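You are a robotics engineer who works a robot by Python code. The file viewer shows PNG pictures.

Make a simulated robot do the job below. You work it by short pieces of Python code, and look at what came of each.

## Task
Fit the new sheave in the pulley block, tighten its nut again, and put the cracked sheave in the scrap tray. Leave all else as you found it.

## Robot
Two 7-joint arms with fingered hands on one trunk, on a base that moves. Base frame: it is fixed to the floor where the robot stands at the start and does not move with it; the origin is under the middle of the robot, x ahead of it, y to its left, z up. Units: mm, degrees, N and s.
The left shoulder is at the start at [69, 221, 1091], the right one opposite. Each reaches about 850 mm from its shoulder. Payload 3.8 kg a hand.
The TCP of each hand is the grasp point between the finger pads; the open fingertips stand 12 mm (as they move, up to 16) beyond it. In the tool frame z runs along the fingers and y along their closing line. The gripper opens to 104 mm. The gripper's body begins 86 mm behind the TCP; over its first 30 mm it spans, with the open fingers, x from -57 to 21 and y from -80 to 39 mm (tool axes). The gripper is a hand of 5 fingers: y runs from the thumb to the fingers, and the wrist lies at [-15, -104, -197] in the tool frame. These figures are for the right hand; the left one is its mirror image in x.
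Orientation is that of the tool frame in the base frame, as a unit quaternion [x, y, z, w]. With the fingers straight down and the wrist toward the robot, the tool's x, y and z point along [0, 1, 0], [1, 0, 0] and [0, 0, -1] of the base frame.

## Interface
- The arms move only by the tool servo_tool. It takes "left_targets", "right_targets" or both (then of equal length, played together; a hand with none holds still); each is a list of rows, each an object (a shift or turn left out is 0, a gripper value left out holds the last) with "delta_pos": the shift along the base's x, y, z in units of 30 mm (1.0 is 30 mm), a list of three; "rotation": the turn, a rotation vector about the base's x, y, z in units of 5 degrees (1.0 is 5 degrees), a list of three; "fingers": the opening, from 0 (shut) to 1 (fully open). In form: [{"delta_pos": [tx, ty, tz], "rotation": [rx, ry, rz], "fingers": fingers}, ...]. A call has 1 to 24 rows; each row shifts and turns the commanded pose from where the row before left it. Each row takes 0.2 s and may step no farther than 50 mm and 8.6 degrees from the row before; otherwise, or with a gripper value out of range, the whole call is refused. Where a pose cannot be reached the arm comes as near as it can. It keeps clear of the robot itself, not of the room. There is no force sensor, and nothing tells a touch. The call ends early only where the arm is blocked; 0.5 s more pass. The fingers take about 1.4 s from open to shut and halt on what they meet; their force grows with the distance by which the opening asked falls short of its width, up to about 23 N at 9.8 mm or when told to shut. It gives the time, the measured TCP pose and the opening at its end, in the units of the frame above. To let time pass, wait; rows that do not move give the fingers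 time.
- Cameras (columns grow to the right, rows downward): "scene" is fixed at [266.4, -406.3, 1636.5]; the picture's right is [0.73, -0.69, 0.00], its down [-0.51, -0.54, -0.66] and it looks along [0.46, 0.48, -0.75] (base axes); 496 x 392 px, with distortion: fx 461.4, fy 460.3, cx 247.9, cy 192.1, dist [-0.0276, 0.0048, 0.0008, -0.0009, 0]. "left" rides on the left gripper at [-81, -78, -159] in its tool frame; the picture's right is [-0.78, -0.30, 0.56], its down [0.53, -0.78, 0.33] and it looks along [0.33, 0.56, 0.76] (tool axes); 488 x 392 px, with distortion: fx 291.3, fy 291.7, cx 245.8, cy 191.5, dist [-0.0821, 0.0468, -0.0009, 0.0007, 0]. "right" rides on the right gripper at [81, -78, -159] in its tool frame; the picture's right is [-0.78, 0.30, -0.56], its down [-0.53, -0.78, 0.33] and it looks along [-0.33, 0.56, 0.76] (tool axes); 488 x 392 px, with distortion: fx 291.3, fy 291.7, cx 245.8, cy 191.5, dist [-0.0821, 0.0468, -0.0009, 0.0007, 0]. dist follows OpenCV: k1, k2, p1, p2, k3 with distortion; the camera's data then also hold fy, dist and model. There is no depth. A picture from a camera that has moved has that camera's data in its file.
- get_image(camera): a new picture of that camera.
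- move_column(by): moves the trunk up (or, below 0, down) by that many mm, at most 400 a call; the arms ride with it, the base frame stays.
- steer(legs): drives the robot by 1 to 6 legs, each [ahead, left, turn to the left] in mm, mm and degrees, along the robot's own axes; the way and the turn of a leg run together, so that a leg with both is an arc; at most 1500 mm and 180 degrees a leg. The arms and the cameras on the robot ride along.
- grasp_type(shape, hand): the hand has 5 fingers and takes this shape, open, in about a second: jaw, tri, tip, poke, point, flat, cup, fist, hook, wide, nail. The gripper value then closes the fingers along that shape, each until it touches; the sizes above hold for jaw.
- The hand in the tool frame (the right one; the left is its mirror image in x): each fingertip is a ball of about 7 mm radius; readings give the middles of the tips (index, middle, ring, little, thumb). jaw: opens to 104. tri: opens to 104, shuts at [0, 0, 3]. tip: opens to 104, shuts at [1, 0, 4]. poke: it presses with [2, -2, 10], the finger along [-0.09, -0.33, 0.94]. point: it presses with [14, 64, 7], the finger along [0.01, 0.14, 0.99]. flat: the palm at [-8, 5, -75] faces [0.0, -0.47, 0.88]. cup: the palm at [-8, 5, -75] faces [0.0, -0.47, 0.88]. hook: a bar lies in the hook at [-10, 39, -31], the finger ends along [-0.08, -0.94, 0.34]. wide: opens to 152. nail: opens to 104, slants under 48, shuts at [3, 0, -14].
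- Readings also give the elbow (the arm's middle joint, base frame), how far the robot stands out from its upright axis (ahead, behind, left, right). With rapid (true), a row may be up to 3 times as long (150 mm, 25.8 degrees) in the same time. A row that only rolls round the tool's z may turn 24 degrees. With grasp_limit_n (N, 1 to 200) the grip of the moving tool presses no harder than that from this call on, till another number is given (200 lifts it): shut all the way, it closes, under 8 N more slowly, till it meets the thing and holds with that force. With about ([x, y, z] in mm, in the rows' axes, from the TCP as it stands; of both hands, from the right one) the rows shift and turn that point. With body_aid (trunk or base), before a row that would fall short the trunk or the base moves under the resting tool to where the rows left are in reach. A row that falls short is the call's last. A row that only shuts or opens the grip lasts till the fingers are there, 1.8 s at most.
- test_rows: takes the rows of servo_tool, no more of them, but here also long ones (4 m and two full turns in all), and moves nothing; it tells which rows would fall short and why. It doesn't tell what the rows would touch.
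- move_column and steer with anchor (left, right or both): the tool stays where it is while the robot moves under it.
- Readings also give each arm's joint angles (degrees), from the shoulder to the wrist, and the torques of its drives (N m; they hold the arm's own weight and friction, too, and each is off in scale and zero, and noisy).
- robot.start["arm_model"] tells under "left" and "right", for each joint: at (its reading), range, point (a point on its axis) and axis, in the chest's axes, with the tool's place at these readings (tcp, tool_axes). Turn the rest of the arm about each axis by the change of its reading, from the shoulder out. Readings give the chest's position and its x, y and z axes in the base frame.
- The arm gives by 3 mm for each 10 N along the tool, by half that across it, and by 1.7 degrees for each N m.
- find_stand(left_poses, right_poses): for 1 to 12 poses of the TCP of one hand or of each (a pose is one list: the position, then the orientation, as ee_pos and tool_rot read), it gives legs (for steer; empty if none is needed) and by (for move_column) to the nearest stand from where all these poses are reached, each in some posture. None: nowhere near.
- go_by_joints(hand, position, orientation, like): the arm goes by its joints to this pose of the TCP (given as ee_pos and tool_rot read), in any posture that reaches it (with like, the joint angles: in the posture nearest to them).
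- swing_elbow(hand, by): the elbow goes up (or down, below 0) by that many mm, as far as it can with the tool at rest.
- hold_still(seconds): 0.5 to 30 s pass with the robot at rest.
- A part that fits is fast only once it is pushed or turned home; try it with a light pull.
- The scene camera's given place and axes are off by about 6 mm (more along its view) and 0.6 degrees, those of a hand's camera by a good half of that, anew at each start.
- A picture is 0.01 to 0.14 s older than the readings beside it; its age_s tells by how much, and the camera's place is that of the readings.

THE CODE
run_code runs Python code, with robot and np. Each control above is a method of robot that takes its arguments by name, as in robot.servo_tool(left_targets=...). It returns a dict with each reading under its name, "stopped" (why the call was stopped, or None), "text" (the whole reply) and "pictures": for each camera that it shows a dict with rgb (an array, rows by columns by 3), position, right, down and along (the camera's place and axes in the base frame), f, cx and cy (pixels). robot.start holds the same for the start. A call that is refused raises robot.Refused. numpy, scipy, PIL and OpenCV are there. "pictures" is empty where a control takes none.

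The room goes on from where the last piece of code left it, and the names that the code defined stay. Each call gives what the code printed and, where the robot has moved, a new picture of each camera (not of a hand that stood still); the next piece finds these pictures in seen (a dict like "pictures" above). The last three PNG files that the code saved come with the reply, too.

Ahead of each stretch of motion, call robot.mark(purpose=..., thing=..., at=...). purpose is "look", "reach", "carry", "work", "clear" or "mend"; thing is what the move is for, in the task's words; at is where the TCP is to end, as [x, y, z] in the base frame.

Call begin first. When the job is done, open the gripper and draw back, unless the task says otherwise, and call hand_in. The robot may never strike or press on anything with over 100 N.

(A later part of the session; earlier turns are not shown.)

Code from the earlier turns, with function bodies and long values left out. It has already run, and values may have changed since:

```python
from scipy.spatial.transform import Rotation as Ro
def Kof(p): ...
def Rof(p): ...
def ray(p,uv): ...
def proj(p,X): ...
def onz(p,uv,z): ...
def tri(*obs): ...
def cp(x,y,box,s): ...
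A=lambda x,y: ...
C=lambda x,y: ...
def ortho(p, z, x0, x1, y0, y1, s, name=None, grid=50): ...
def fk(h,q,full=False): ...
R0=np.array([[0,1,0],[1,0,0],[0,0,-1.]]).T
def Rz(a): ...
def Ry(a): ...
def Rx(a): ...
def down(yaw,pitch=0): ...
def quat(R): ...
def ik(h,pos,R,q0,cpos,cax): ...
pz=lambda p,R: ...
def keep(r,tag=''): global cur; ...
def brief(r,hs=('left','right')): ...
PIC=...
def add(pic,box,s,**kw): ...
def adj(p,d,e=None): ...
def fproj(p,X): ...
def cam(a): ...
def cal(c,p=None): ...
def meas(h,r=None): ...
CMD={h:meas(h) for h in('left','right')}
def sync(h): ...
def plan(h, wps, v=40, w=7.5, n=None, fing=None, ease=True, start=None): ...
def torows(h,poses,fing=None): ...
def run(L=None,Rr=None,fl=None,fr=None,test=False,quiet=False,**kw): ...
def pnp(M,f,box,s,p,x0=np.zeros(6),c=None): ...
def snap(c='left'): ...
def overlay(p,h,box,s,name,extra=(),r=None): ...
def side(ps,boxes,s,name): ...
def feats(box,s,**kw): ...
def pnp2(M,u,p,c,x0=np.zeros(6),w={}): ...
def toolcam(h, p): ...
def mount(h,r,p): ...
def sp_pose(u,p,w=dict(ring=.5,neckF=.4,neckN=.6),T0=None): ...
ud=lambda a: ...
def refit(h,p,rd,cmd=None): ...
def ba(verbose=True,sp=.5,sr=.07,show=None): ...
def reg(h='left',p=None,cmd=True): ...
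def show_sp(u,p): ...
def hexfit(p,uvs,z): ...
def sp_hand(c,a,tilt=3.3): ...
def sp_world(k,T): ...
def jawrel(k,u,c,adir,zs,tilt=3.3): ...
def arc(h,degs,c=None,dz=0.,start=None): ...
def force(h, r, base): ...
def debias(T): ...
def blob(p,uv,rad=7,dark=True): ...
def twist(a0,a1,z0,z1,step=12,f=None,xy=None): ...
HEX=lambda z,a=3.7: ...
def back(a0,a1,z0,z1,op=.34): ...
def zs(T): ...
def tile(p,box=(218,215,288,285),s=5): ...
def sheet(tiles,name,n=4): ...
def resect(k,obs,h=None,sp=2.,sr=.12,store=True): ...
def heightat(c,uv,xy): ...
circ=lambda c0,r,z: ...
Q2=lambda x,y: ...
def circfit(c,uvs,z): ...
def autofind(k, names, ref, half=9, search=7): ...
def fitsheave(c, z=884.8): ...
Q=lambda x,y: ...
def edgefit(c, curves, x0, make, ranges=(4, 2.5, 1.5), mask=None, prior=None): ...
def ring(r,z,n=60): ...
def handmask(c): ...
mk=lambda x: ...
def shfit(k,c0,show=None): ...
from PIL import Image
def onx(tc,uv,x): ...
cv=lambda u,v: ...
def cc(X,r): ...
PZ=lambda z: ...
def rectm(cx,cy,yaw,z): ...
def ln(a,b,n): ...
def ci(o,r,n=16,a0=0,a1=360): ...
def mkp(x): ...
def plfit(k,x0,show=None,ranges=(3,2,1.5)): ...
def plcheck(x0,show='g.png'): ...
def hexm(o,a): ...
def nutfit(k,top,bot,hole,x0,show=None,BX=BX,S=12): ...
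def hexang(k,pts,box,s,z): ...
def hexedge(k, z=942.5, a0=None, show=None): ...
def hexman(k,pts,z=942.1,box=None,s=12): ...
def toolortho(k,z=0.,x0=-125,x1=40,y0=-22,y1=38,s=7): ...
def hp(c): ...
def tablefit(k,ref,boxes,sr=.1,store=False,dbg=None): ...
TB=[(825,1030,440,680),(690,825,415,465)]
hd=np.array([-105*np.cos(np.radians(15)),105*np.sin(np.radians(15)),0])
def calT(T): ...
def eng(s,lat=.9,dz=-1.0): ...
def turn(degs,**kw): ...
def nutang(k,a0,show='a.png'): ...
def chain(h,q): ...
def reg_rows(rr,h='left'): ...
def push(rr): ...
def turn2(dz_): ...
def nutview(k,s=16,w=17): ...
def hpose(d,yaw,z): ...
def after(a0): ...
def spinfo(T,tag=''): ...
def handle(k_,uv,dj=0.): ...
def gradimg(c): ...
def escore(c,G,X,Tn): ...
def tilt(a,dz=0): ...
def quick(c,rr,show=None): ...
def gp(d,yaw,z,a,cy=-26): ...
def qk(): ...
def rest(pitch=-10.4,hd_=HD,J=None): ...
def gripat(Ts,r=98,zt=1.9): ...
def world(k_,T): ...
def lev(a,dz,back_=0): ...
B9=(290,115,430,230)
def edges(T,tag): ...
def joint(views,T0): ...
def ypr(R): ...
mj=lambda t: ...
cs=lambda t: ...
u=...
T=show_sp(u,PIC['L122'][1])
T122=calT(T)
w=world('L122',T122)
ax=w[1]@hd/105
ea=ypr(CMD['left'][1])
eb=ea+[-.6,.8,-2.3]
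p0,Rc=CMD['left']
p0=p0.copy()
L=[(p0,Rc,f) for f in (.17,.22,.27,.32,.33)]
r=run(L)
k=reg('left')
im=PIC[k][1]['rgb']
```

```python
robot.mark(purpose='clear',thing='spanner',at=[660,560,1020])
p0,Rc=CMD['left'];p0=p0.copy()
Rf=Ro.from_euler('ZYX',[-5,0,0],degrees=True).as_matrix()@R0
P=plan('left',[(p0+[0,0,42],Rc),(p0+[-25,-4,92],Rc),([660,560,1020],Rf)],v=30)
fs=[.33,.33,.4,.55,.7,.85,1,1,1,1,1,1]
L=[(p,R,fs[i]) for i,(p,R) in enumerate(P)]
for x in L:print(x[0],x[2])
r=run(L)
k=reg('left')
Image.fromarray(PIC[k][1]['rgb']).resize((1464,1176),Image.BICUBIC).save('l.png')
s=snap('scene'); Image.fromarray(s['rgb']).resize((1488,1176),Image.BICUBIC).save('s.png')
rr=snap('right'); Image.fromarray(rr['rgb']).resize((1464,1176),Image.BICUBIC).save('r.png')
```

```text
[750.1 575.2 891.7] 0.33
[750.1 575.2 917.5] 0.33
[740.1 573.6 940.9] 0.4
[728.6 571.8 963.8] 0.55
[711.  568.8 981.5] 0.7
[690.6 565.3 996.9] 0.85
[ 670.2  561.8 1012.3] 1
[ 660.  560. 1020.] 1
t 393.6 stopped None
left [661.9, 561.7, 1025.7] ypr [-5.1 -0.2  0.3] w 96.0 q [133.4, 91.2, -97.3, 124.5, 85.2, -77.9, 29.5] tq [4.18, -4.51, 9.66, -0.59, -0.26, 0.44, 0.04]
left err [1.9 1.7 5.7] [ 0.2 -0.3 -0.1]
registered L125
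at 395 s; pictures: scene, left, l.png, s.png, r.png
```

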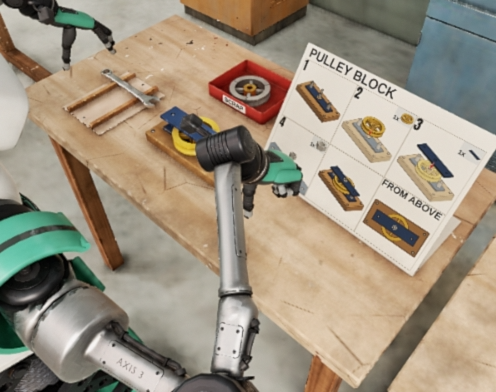

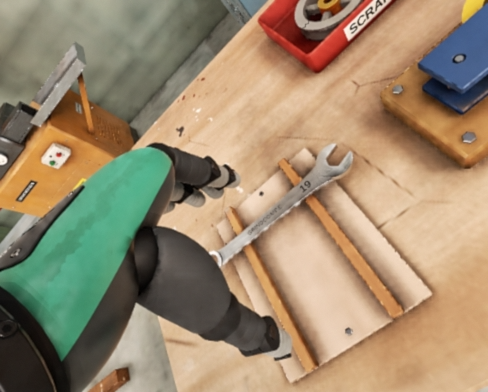

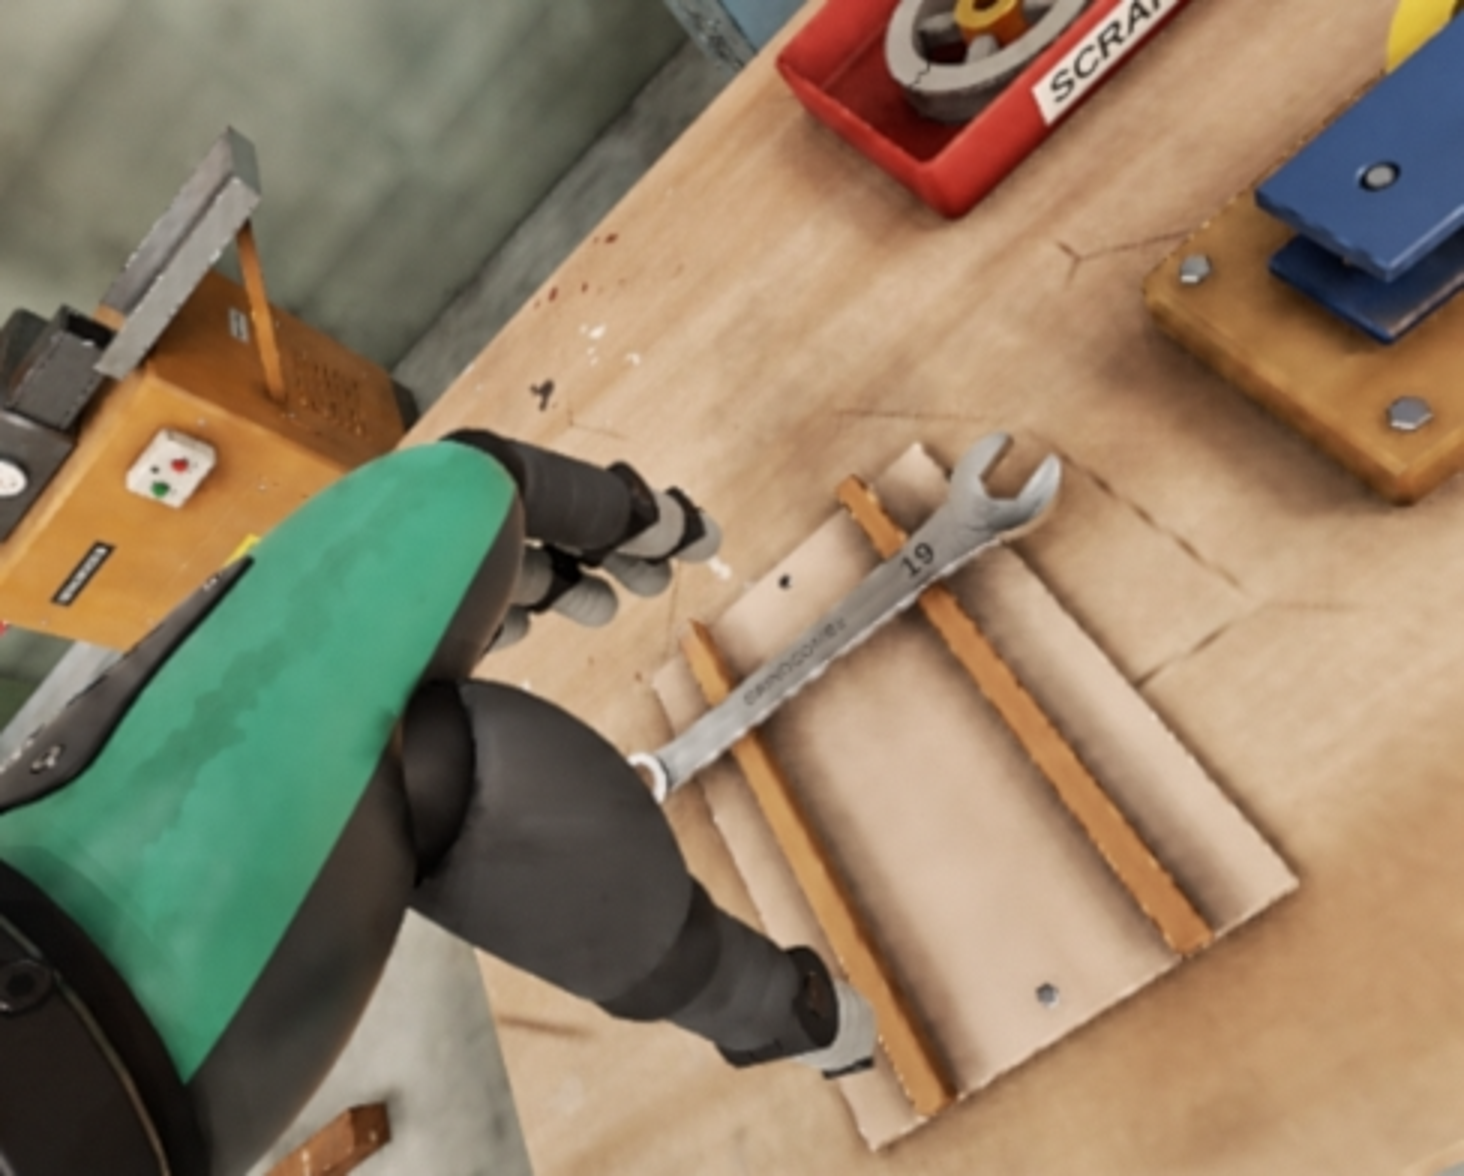

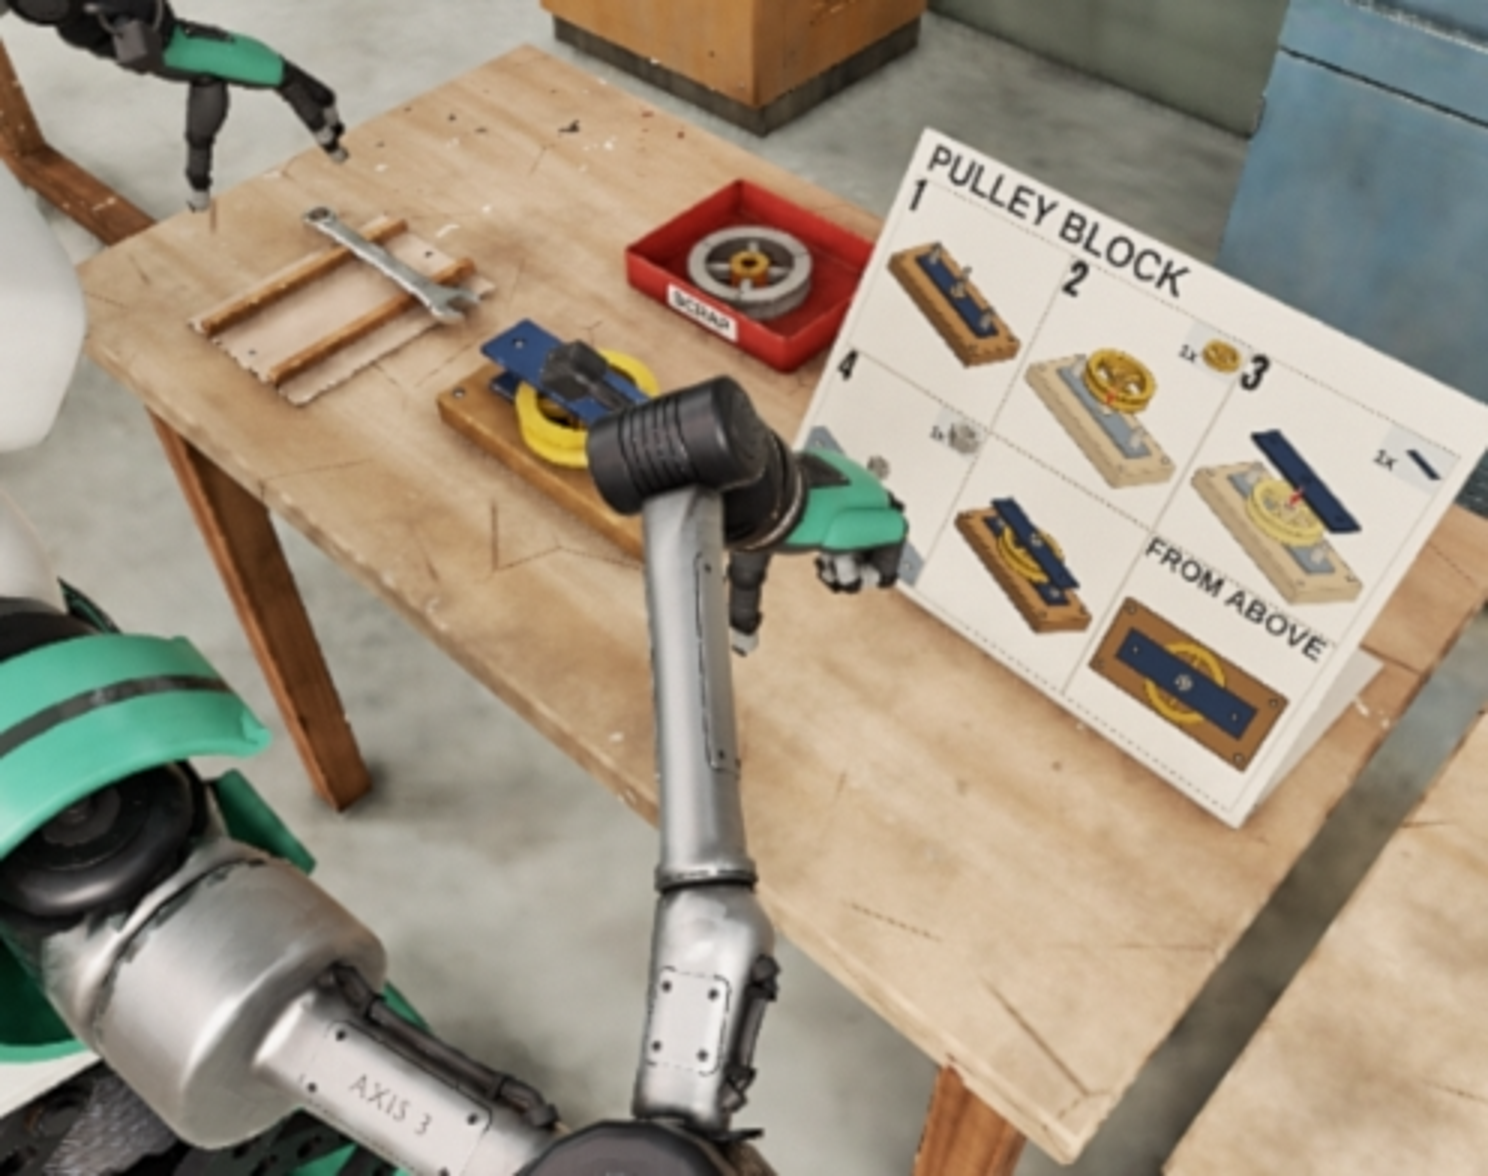

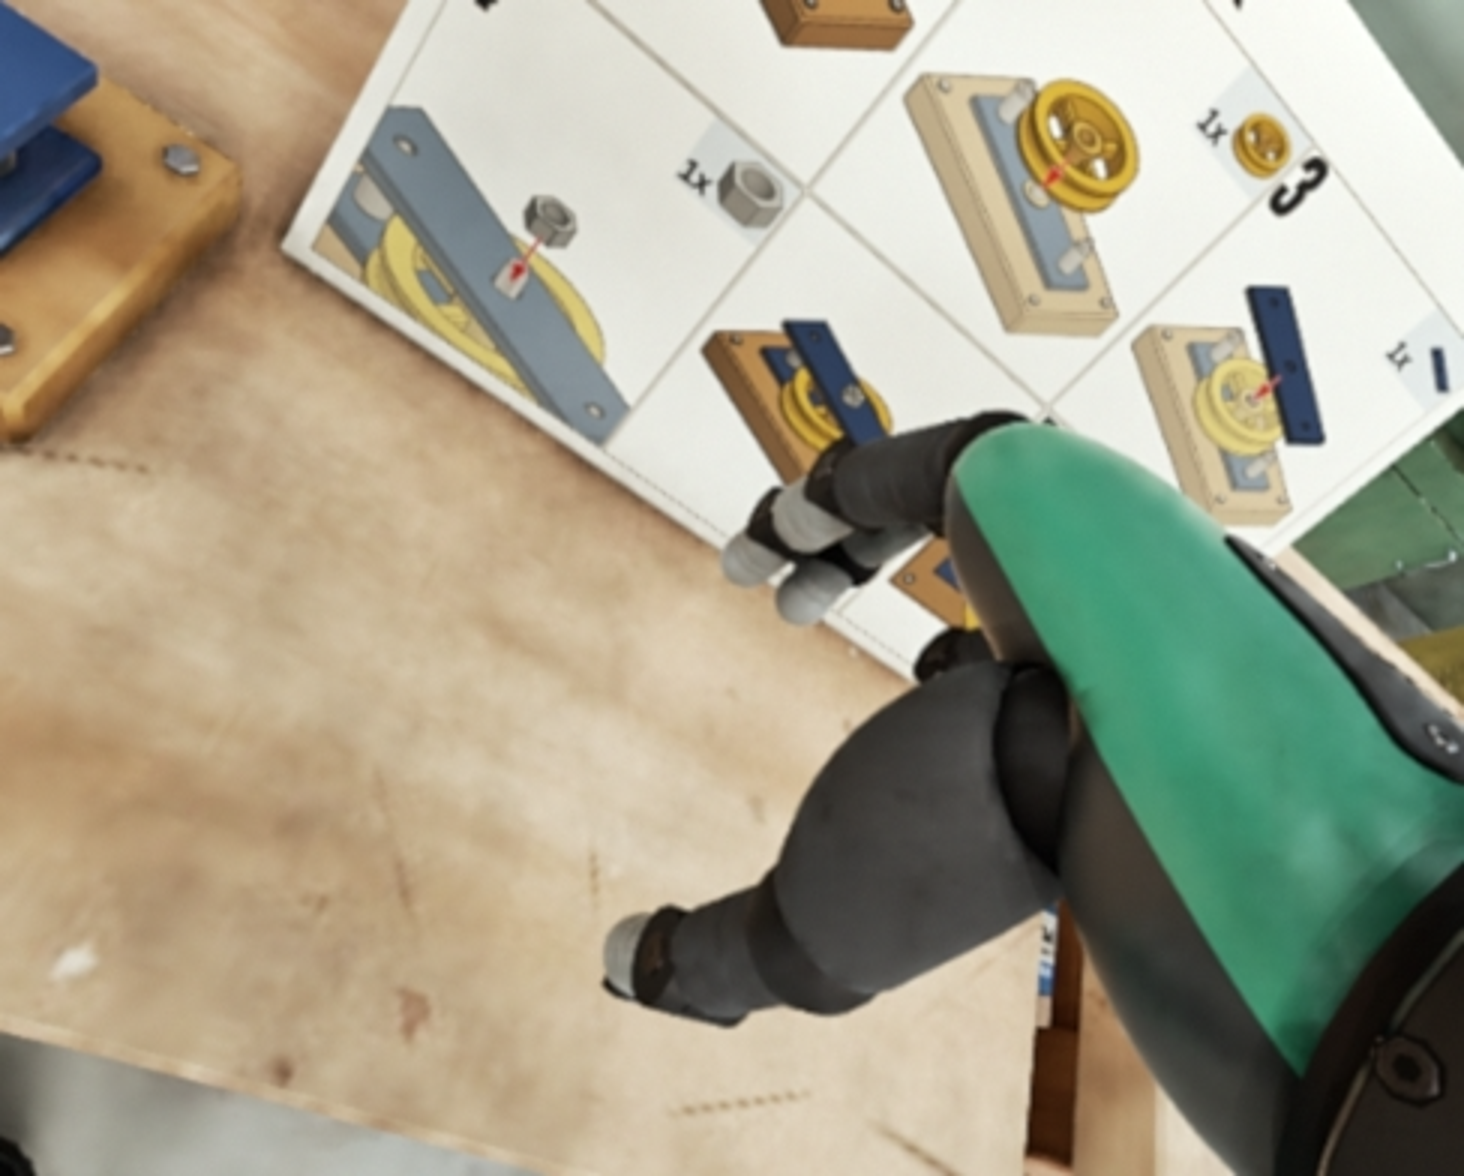

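```python
s0=robot.start['pictures']['scene']['rgb']
a=Image.fromarray(s0).resize((992,784),Image.BICUBIC);b=Image.fromarray(s['rgb']).resize((992,784),Image.BICUBIC)
o=Image.new('RGB',(1984,784));o.paste(a,(0,0));o.paste(b,(992,0));o.save('cmp.png')
box=(50,40,320,200)
Image.blend(Image.fromarray(s0).crop(box),Image.fromarray(s['rgb']).crop(box),.5).resize((1350,800),Image.BICUBIC).save('bl.png')
print(CMD['right'])
```

```text
(array([ 660.,  -40., 1010.]), array([[ 0.,  1., -0.],
       [ 1.,  0.,  0.],
       [ 0., -0., -1.]]))
at 395 s; pictures: cmp.png, bl.png
```

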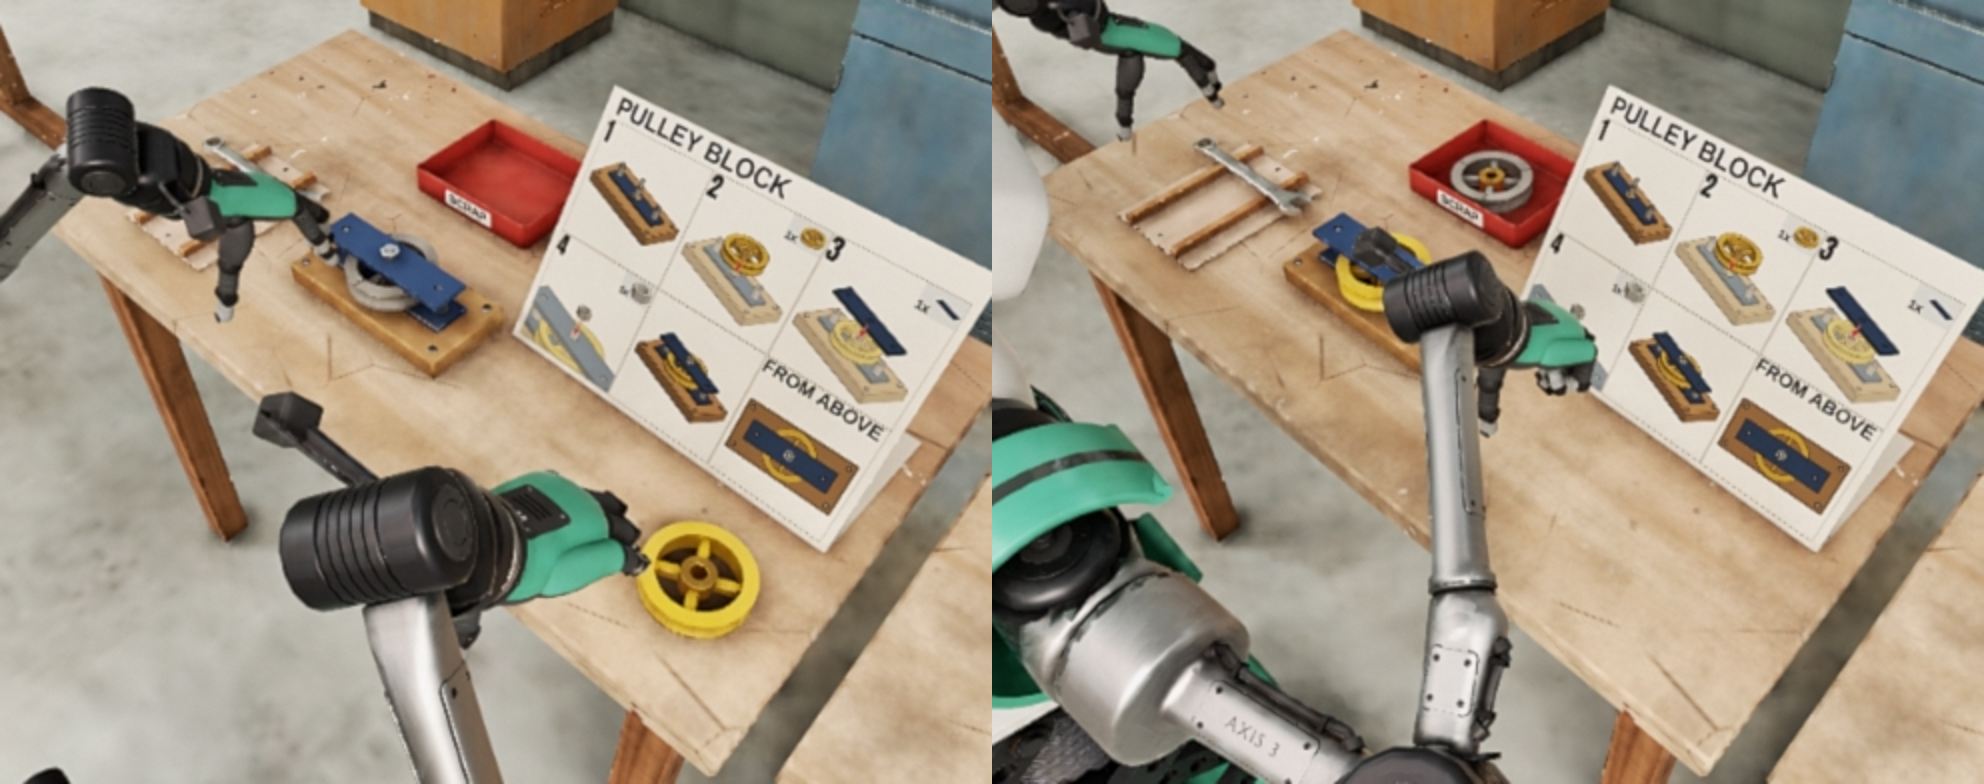

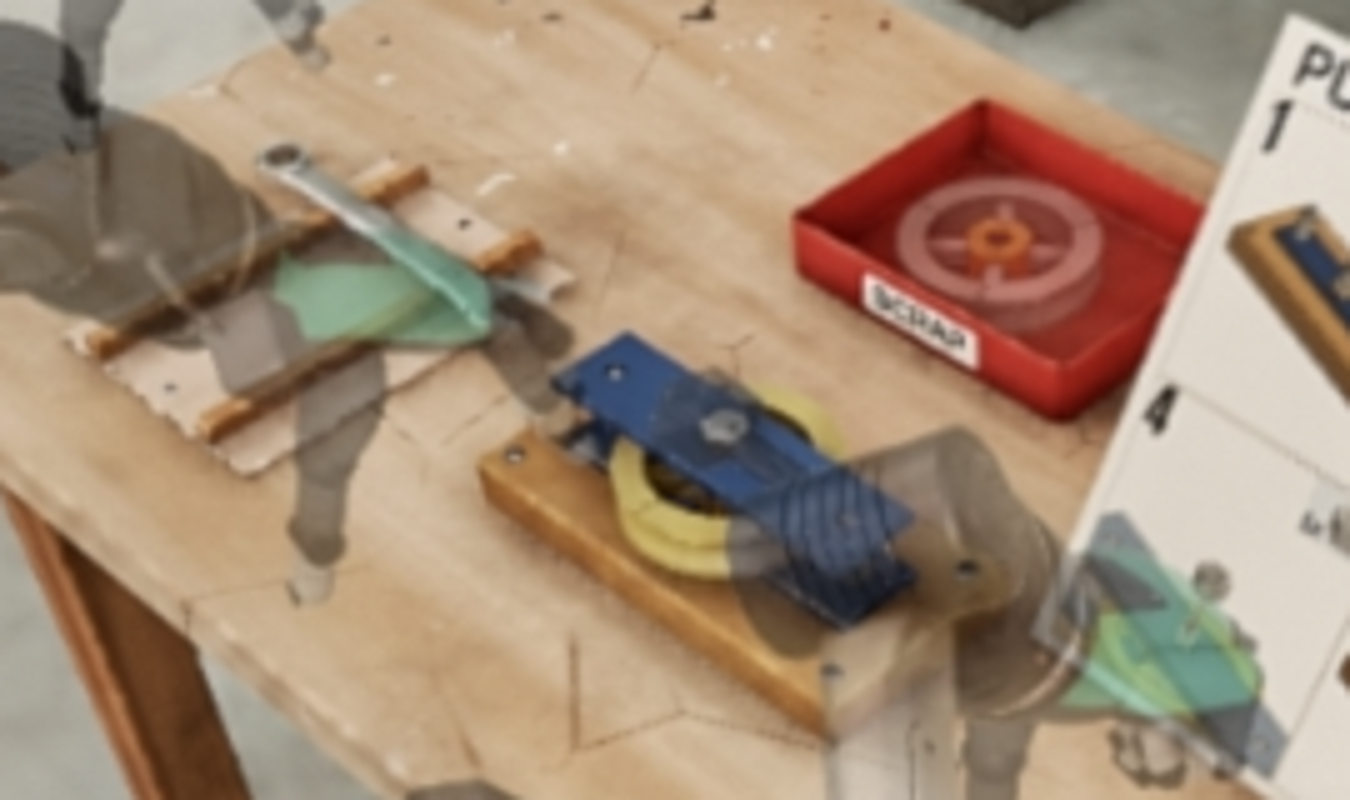

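```python
P=plan('right',[([585,-130,1025],CMD['right'][1])],v=32)
Rr=[(p,R,1.0) for p,R in P]
t=robot.test_rows(right_targets=torows('right',Rr,None))['text'];print(t)
if 'every row is in reach' in t:
    robot.mark(purpose='clear',thing='pulley block',at=[585,-130,1025])
    r=run(None,Rr)
    s=snap('scene')
    box=(130,85,270,200)
    o=Image.new('RGB',(1680,690))
    o.paste(Image.fromarray(s0).crop(box).resize((840,690),Image.BICUBIC),(0,0));o.paste(Image.fromarray(s['rgb']).crop(box).resize((840,690),Image.BICUBIC),(840,0));o.save('cmp.png')
    Image.fromarray(s['rgb']).resize((1488,1176),Image.BICUBIC).save('s.png')
```

```text
every row is in reach
right fingertips at the last pose, as now bent (base frame): [[631.0, -121.0, 1021.0], [631.0, -139.0, 1021.0], [578.0, -155.0, 1082.0], [577.0, -166.0, 1088.0], [538.0, -131.0, 1023.0]]
t 398.7 stopped None
right [585.6, -130.0, 1025.1] ypr [ 0.2  0.5 -0.2] w 96.1 q [100.1, 108.7, -60.7, 135.9, -87.3, 76.7, -150.2] tq [4.17, -0.07, 9.72, -2.54, -0.47, -0.81, 0.08]
right err [0.6 0.  0.1] [-0.2 -0.   0.2]
at 399 s; pictures: scene, right, cmp.png, s.png
```

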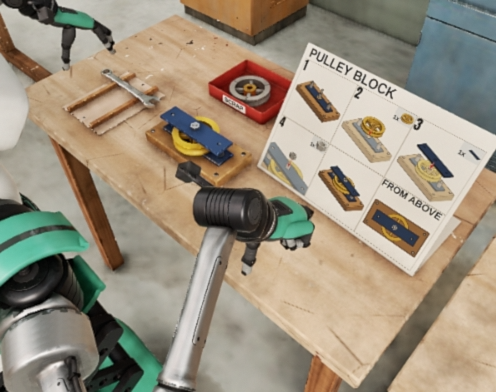

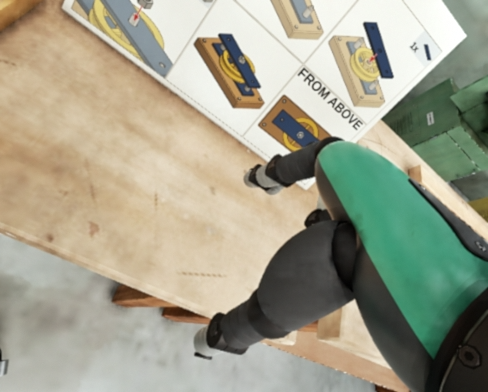

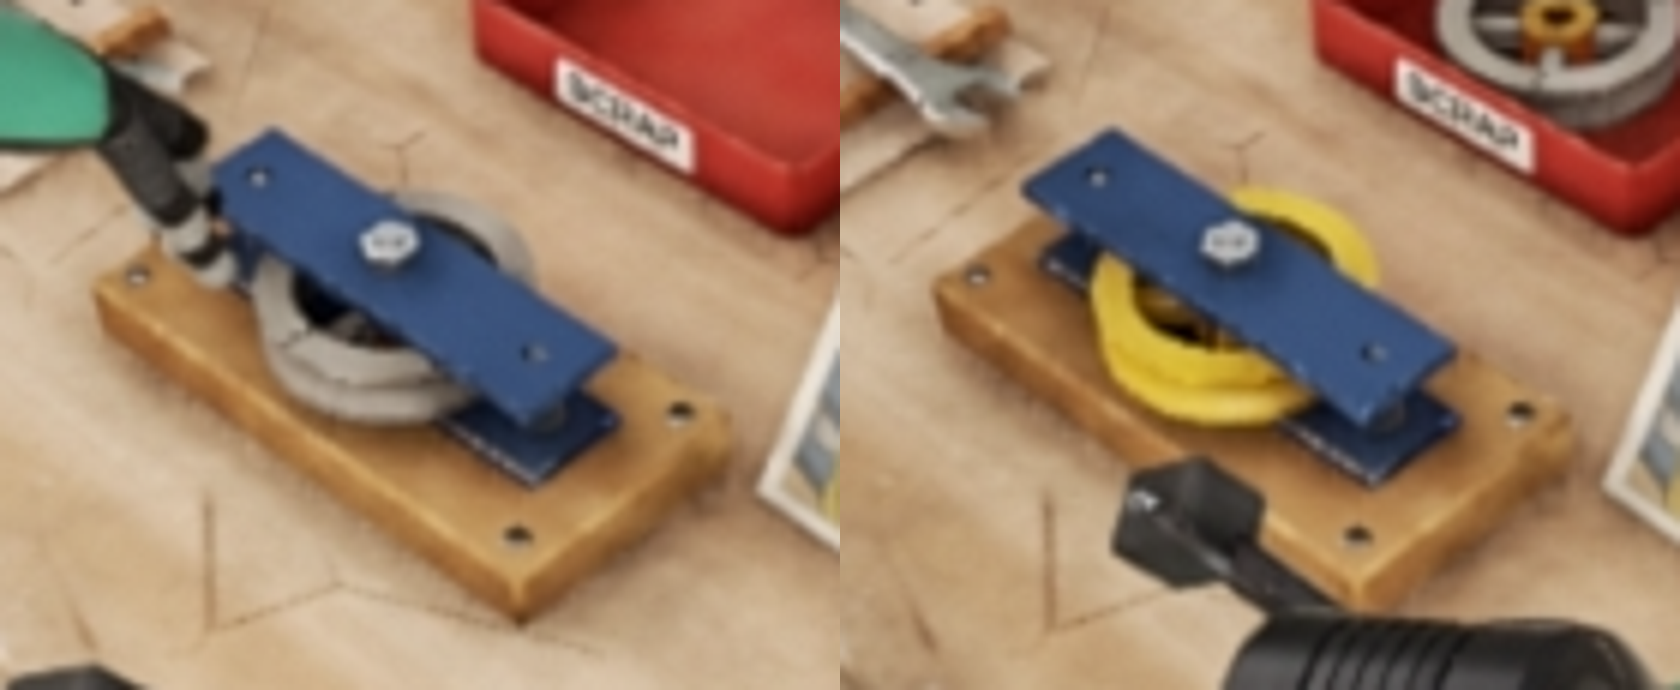

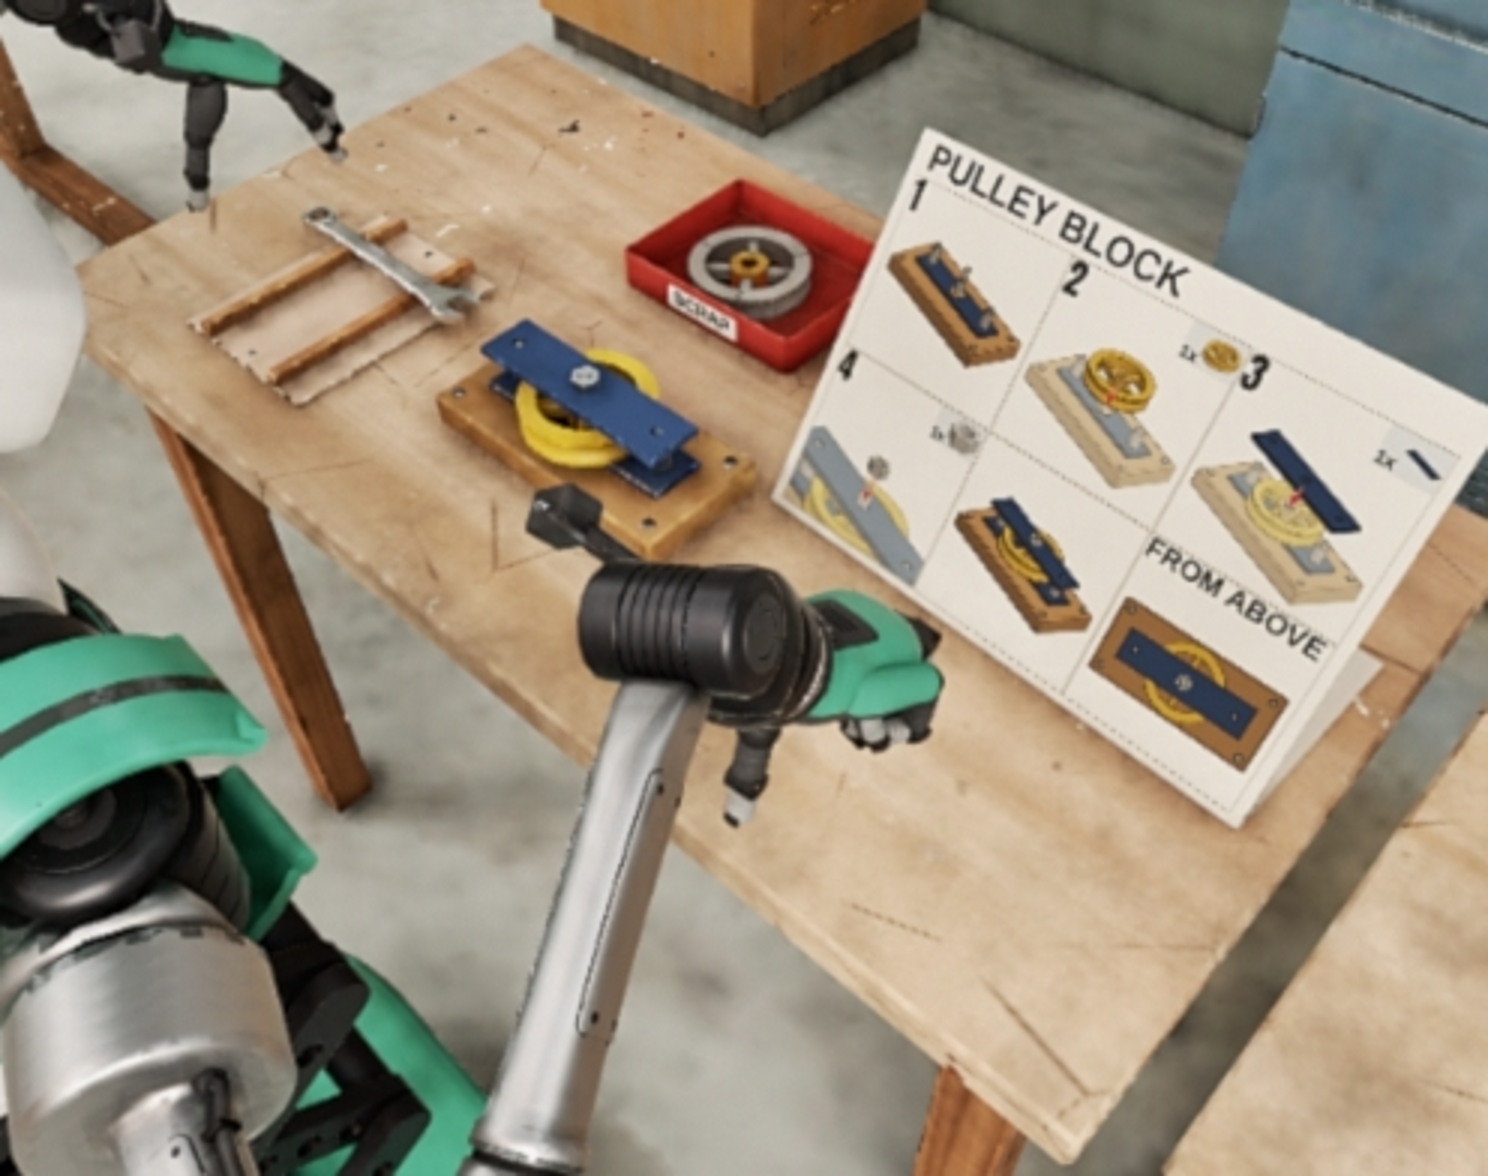

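Request:
hand_in()

```text
Handed in.
```

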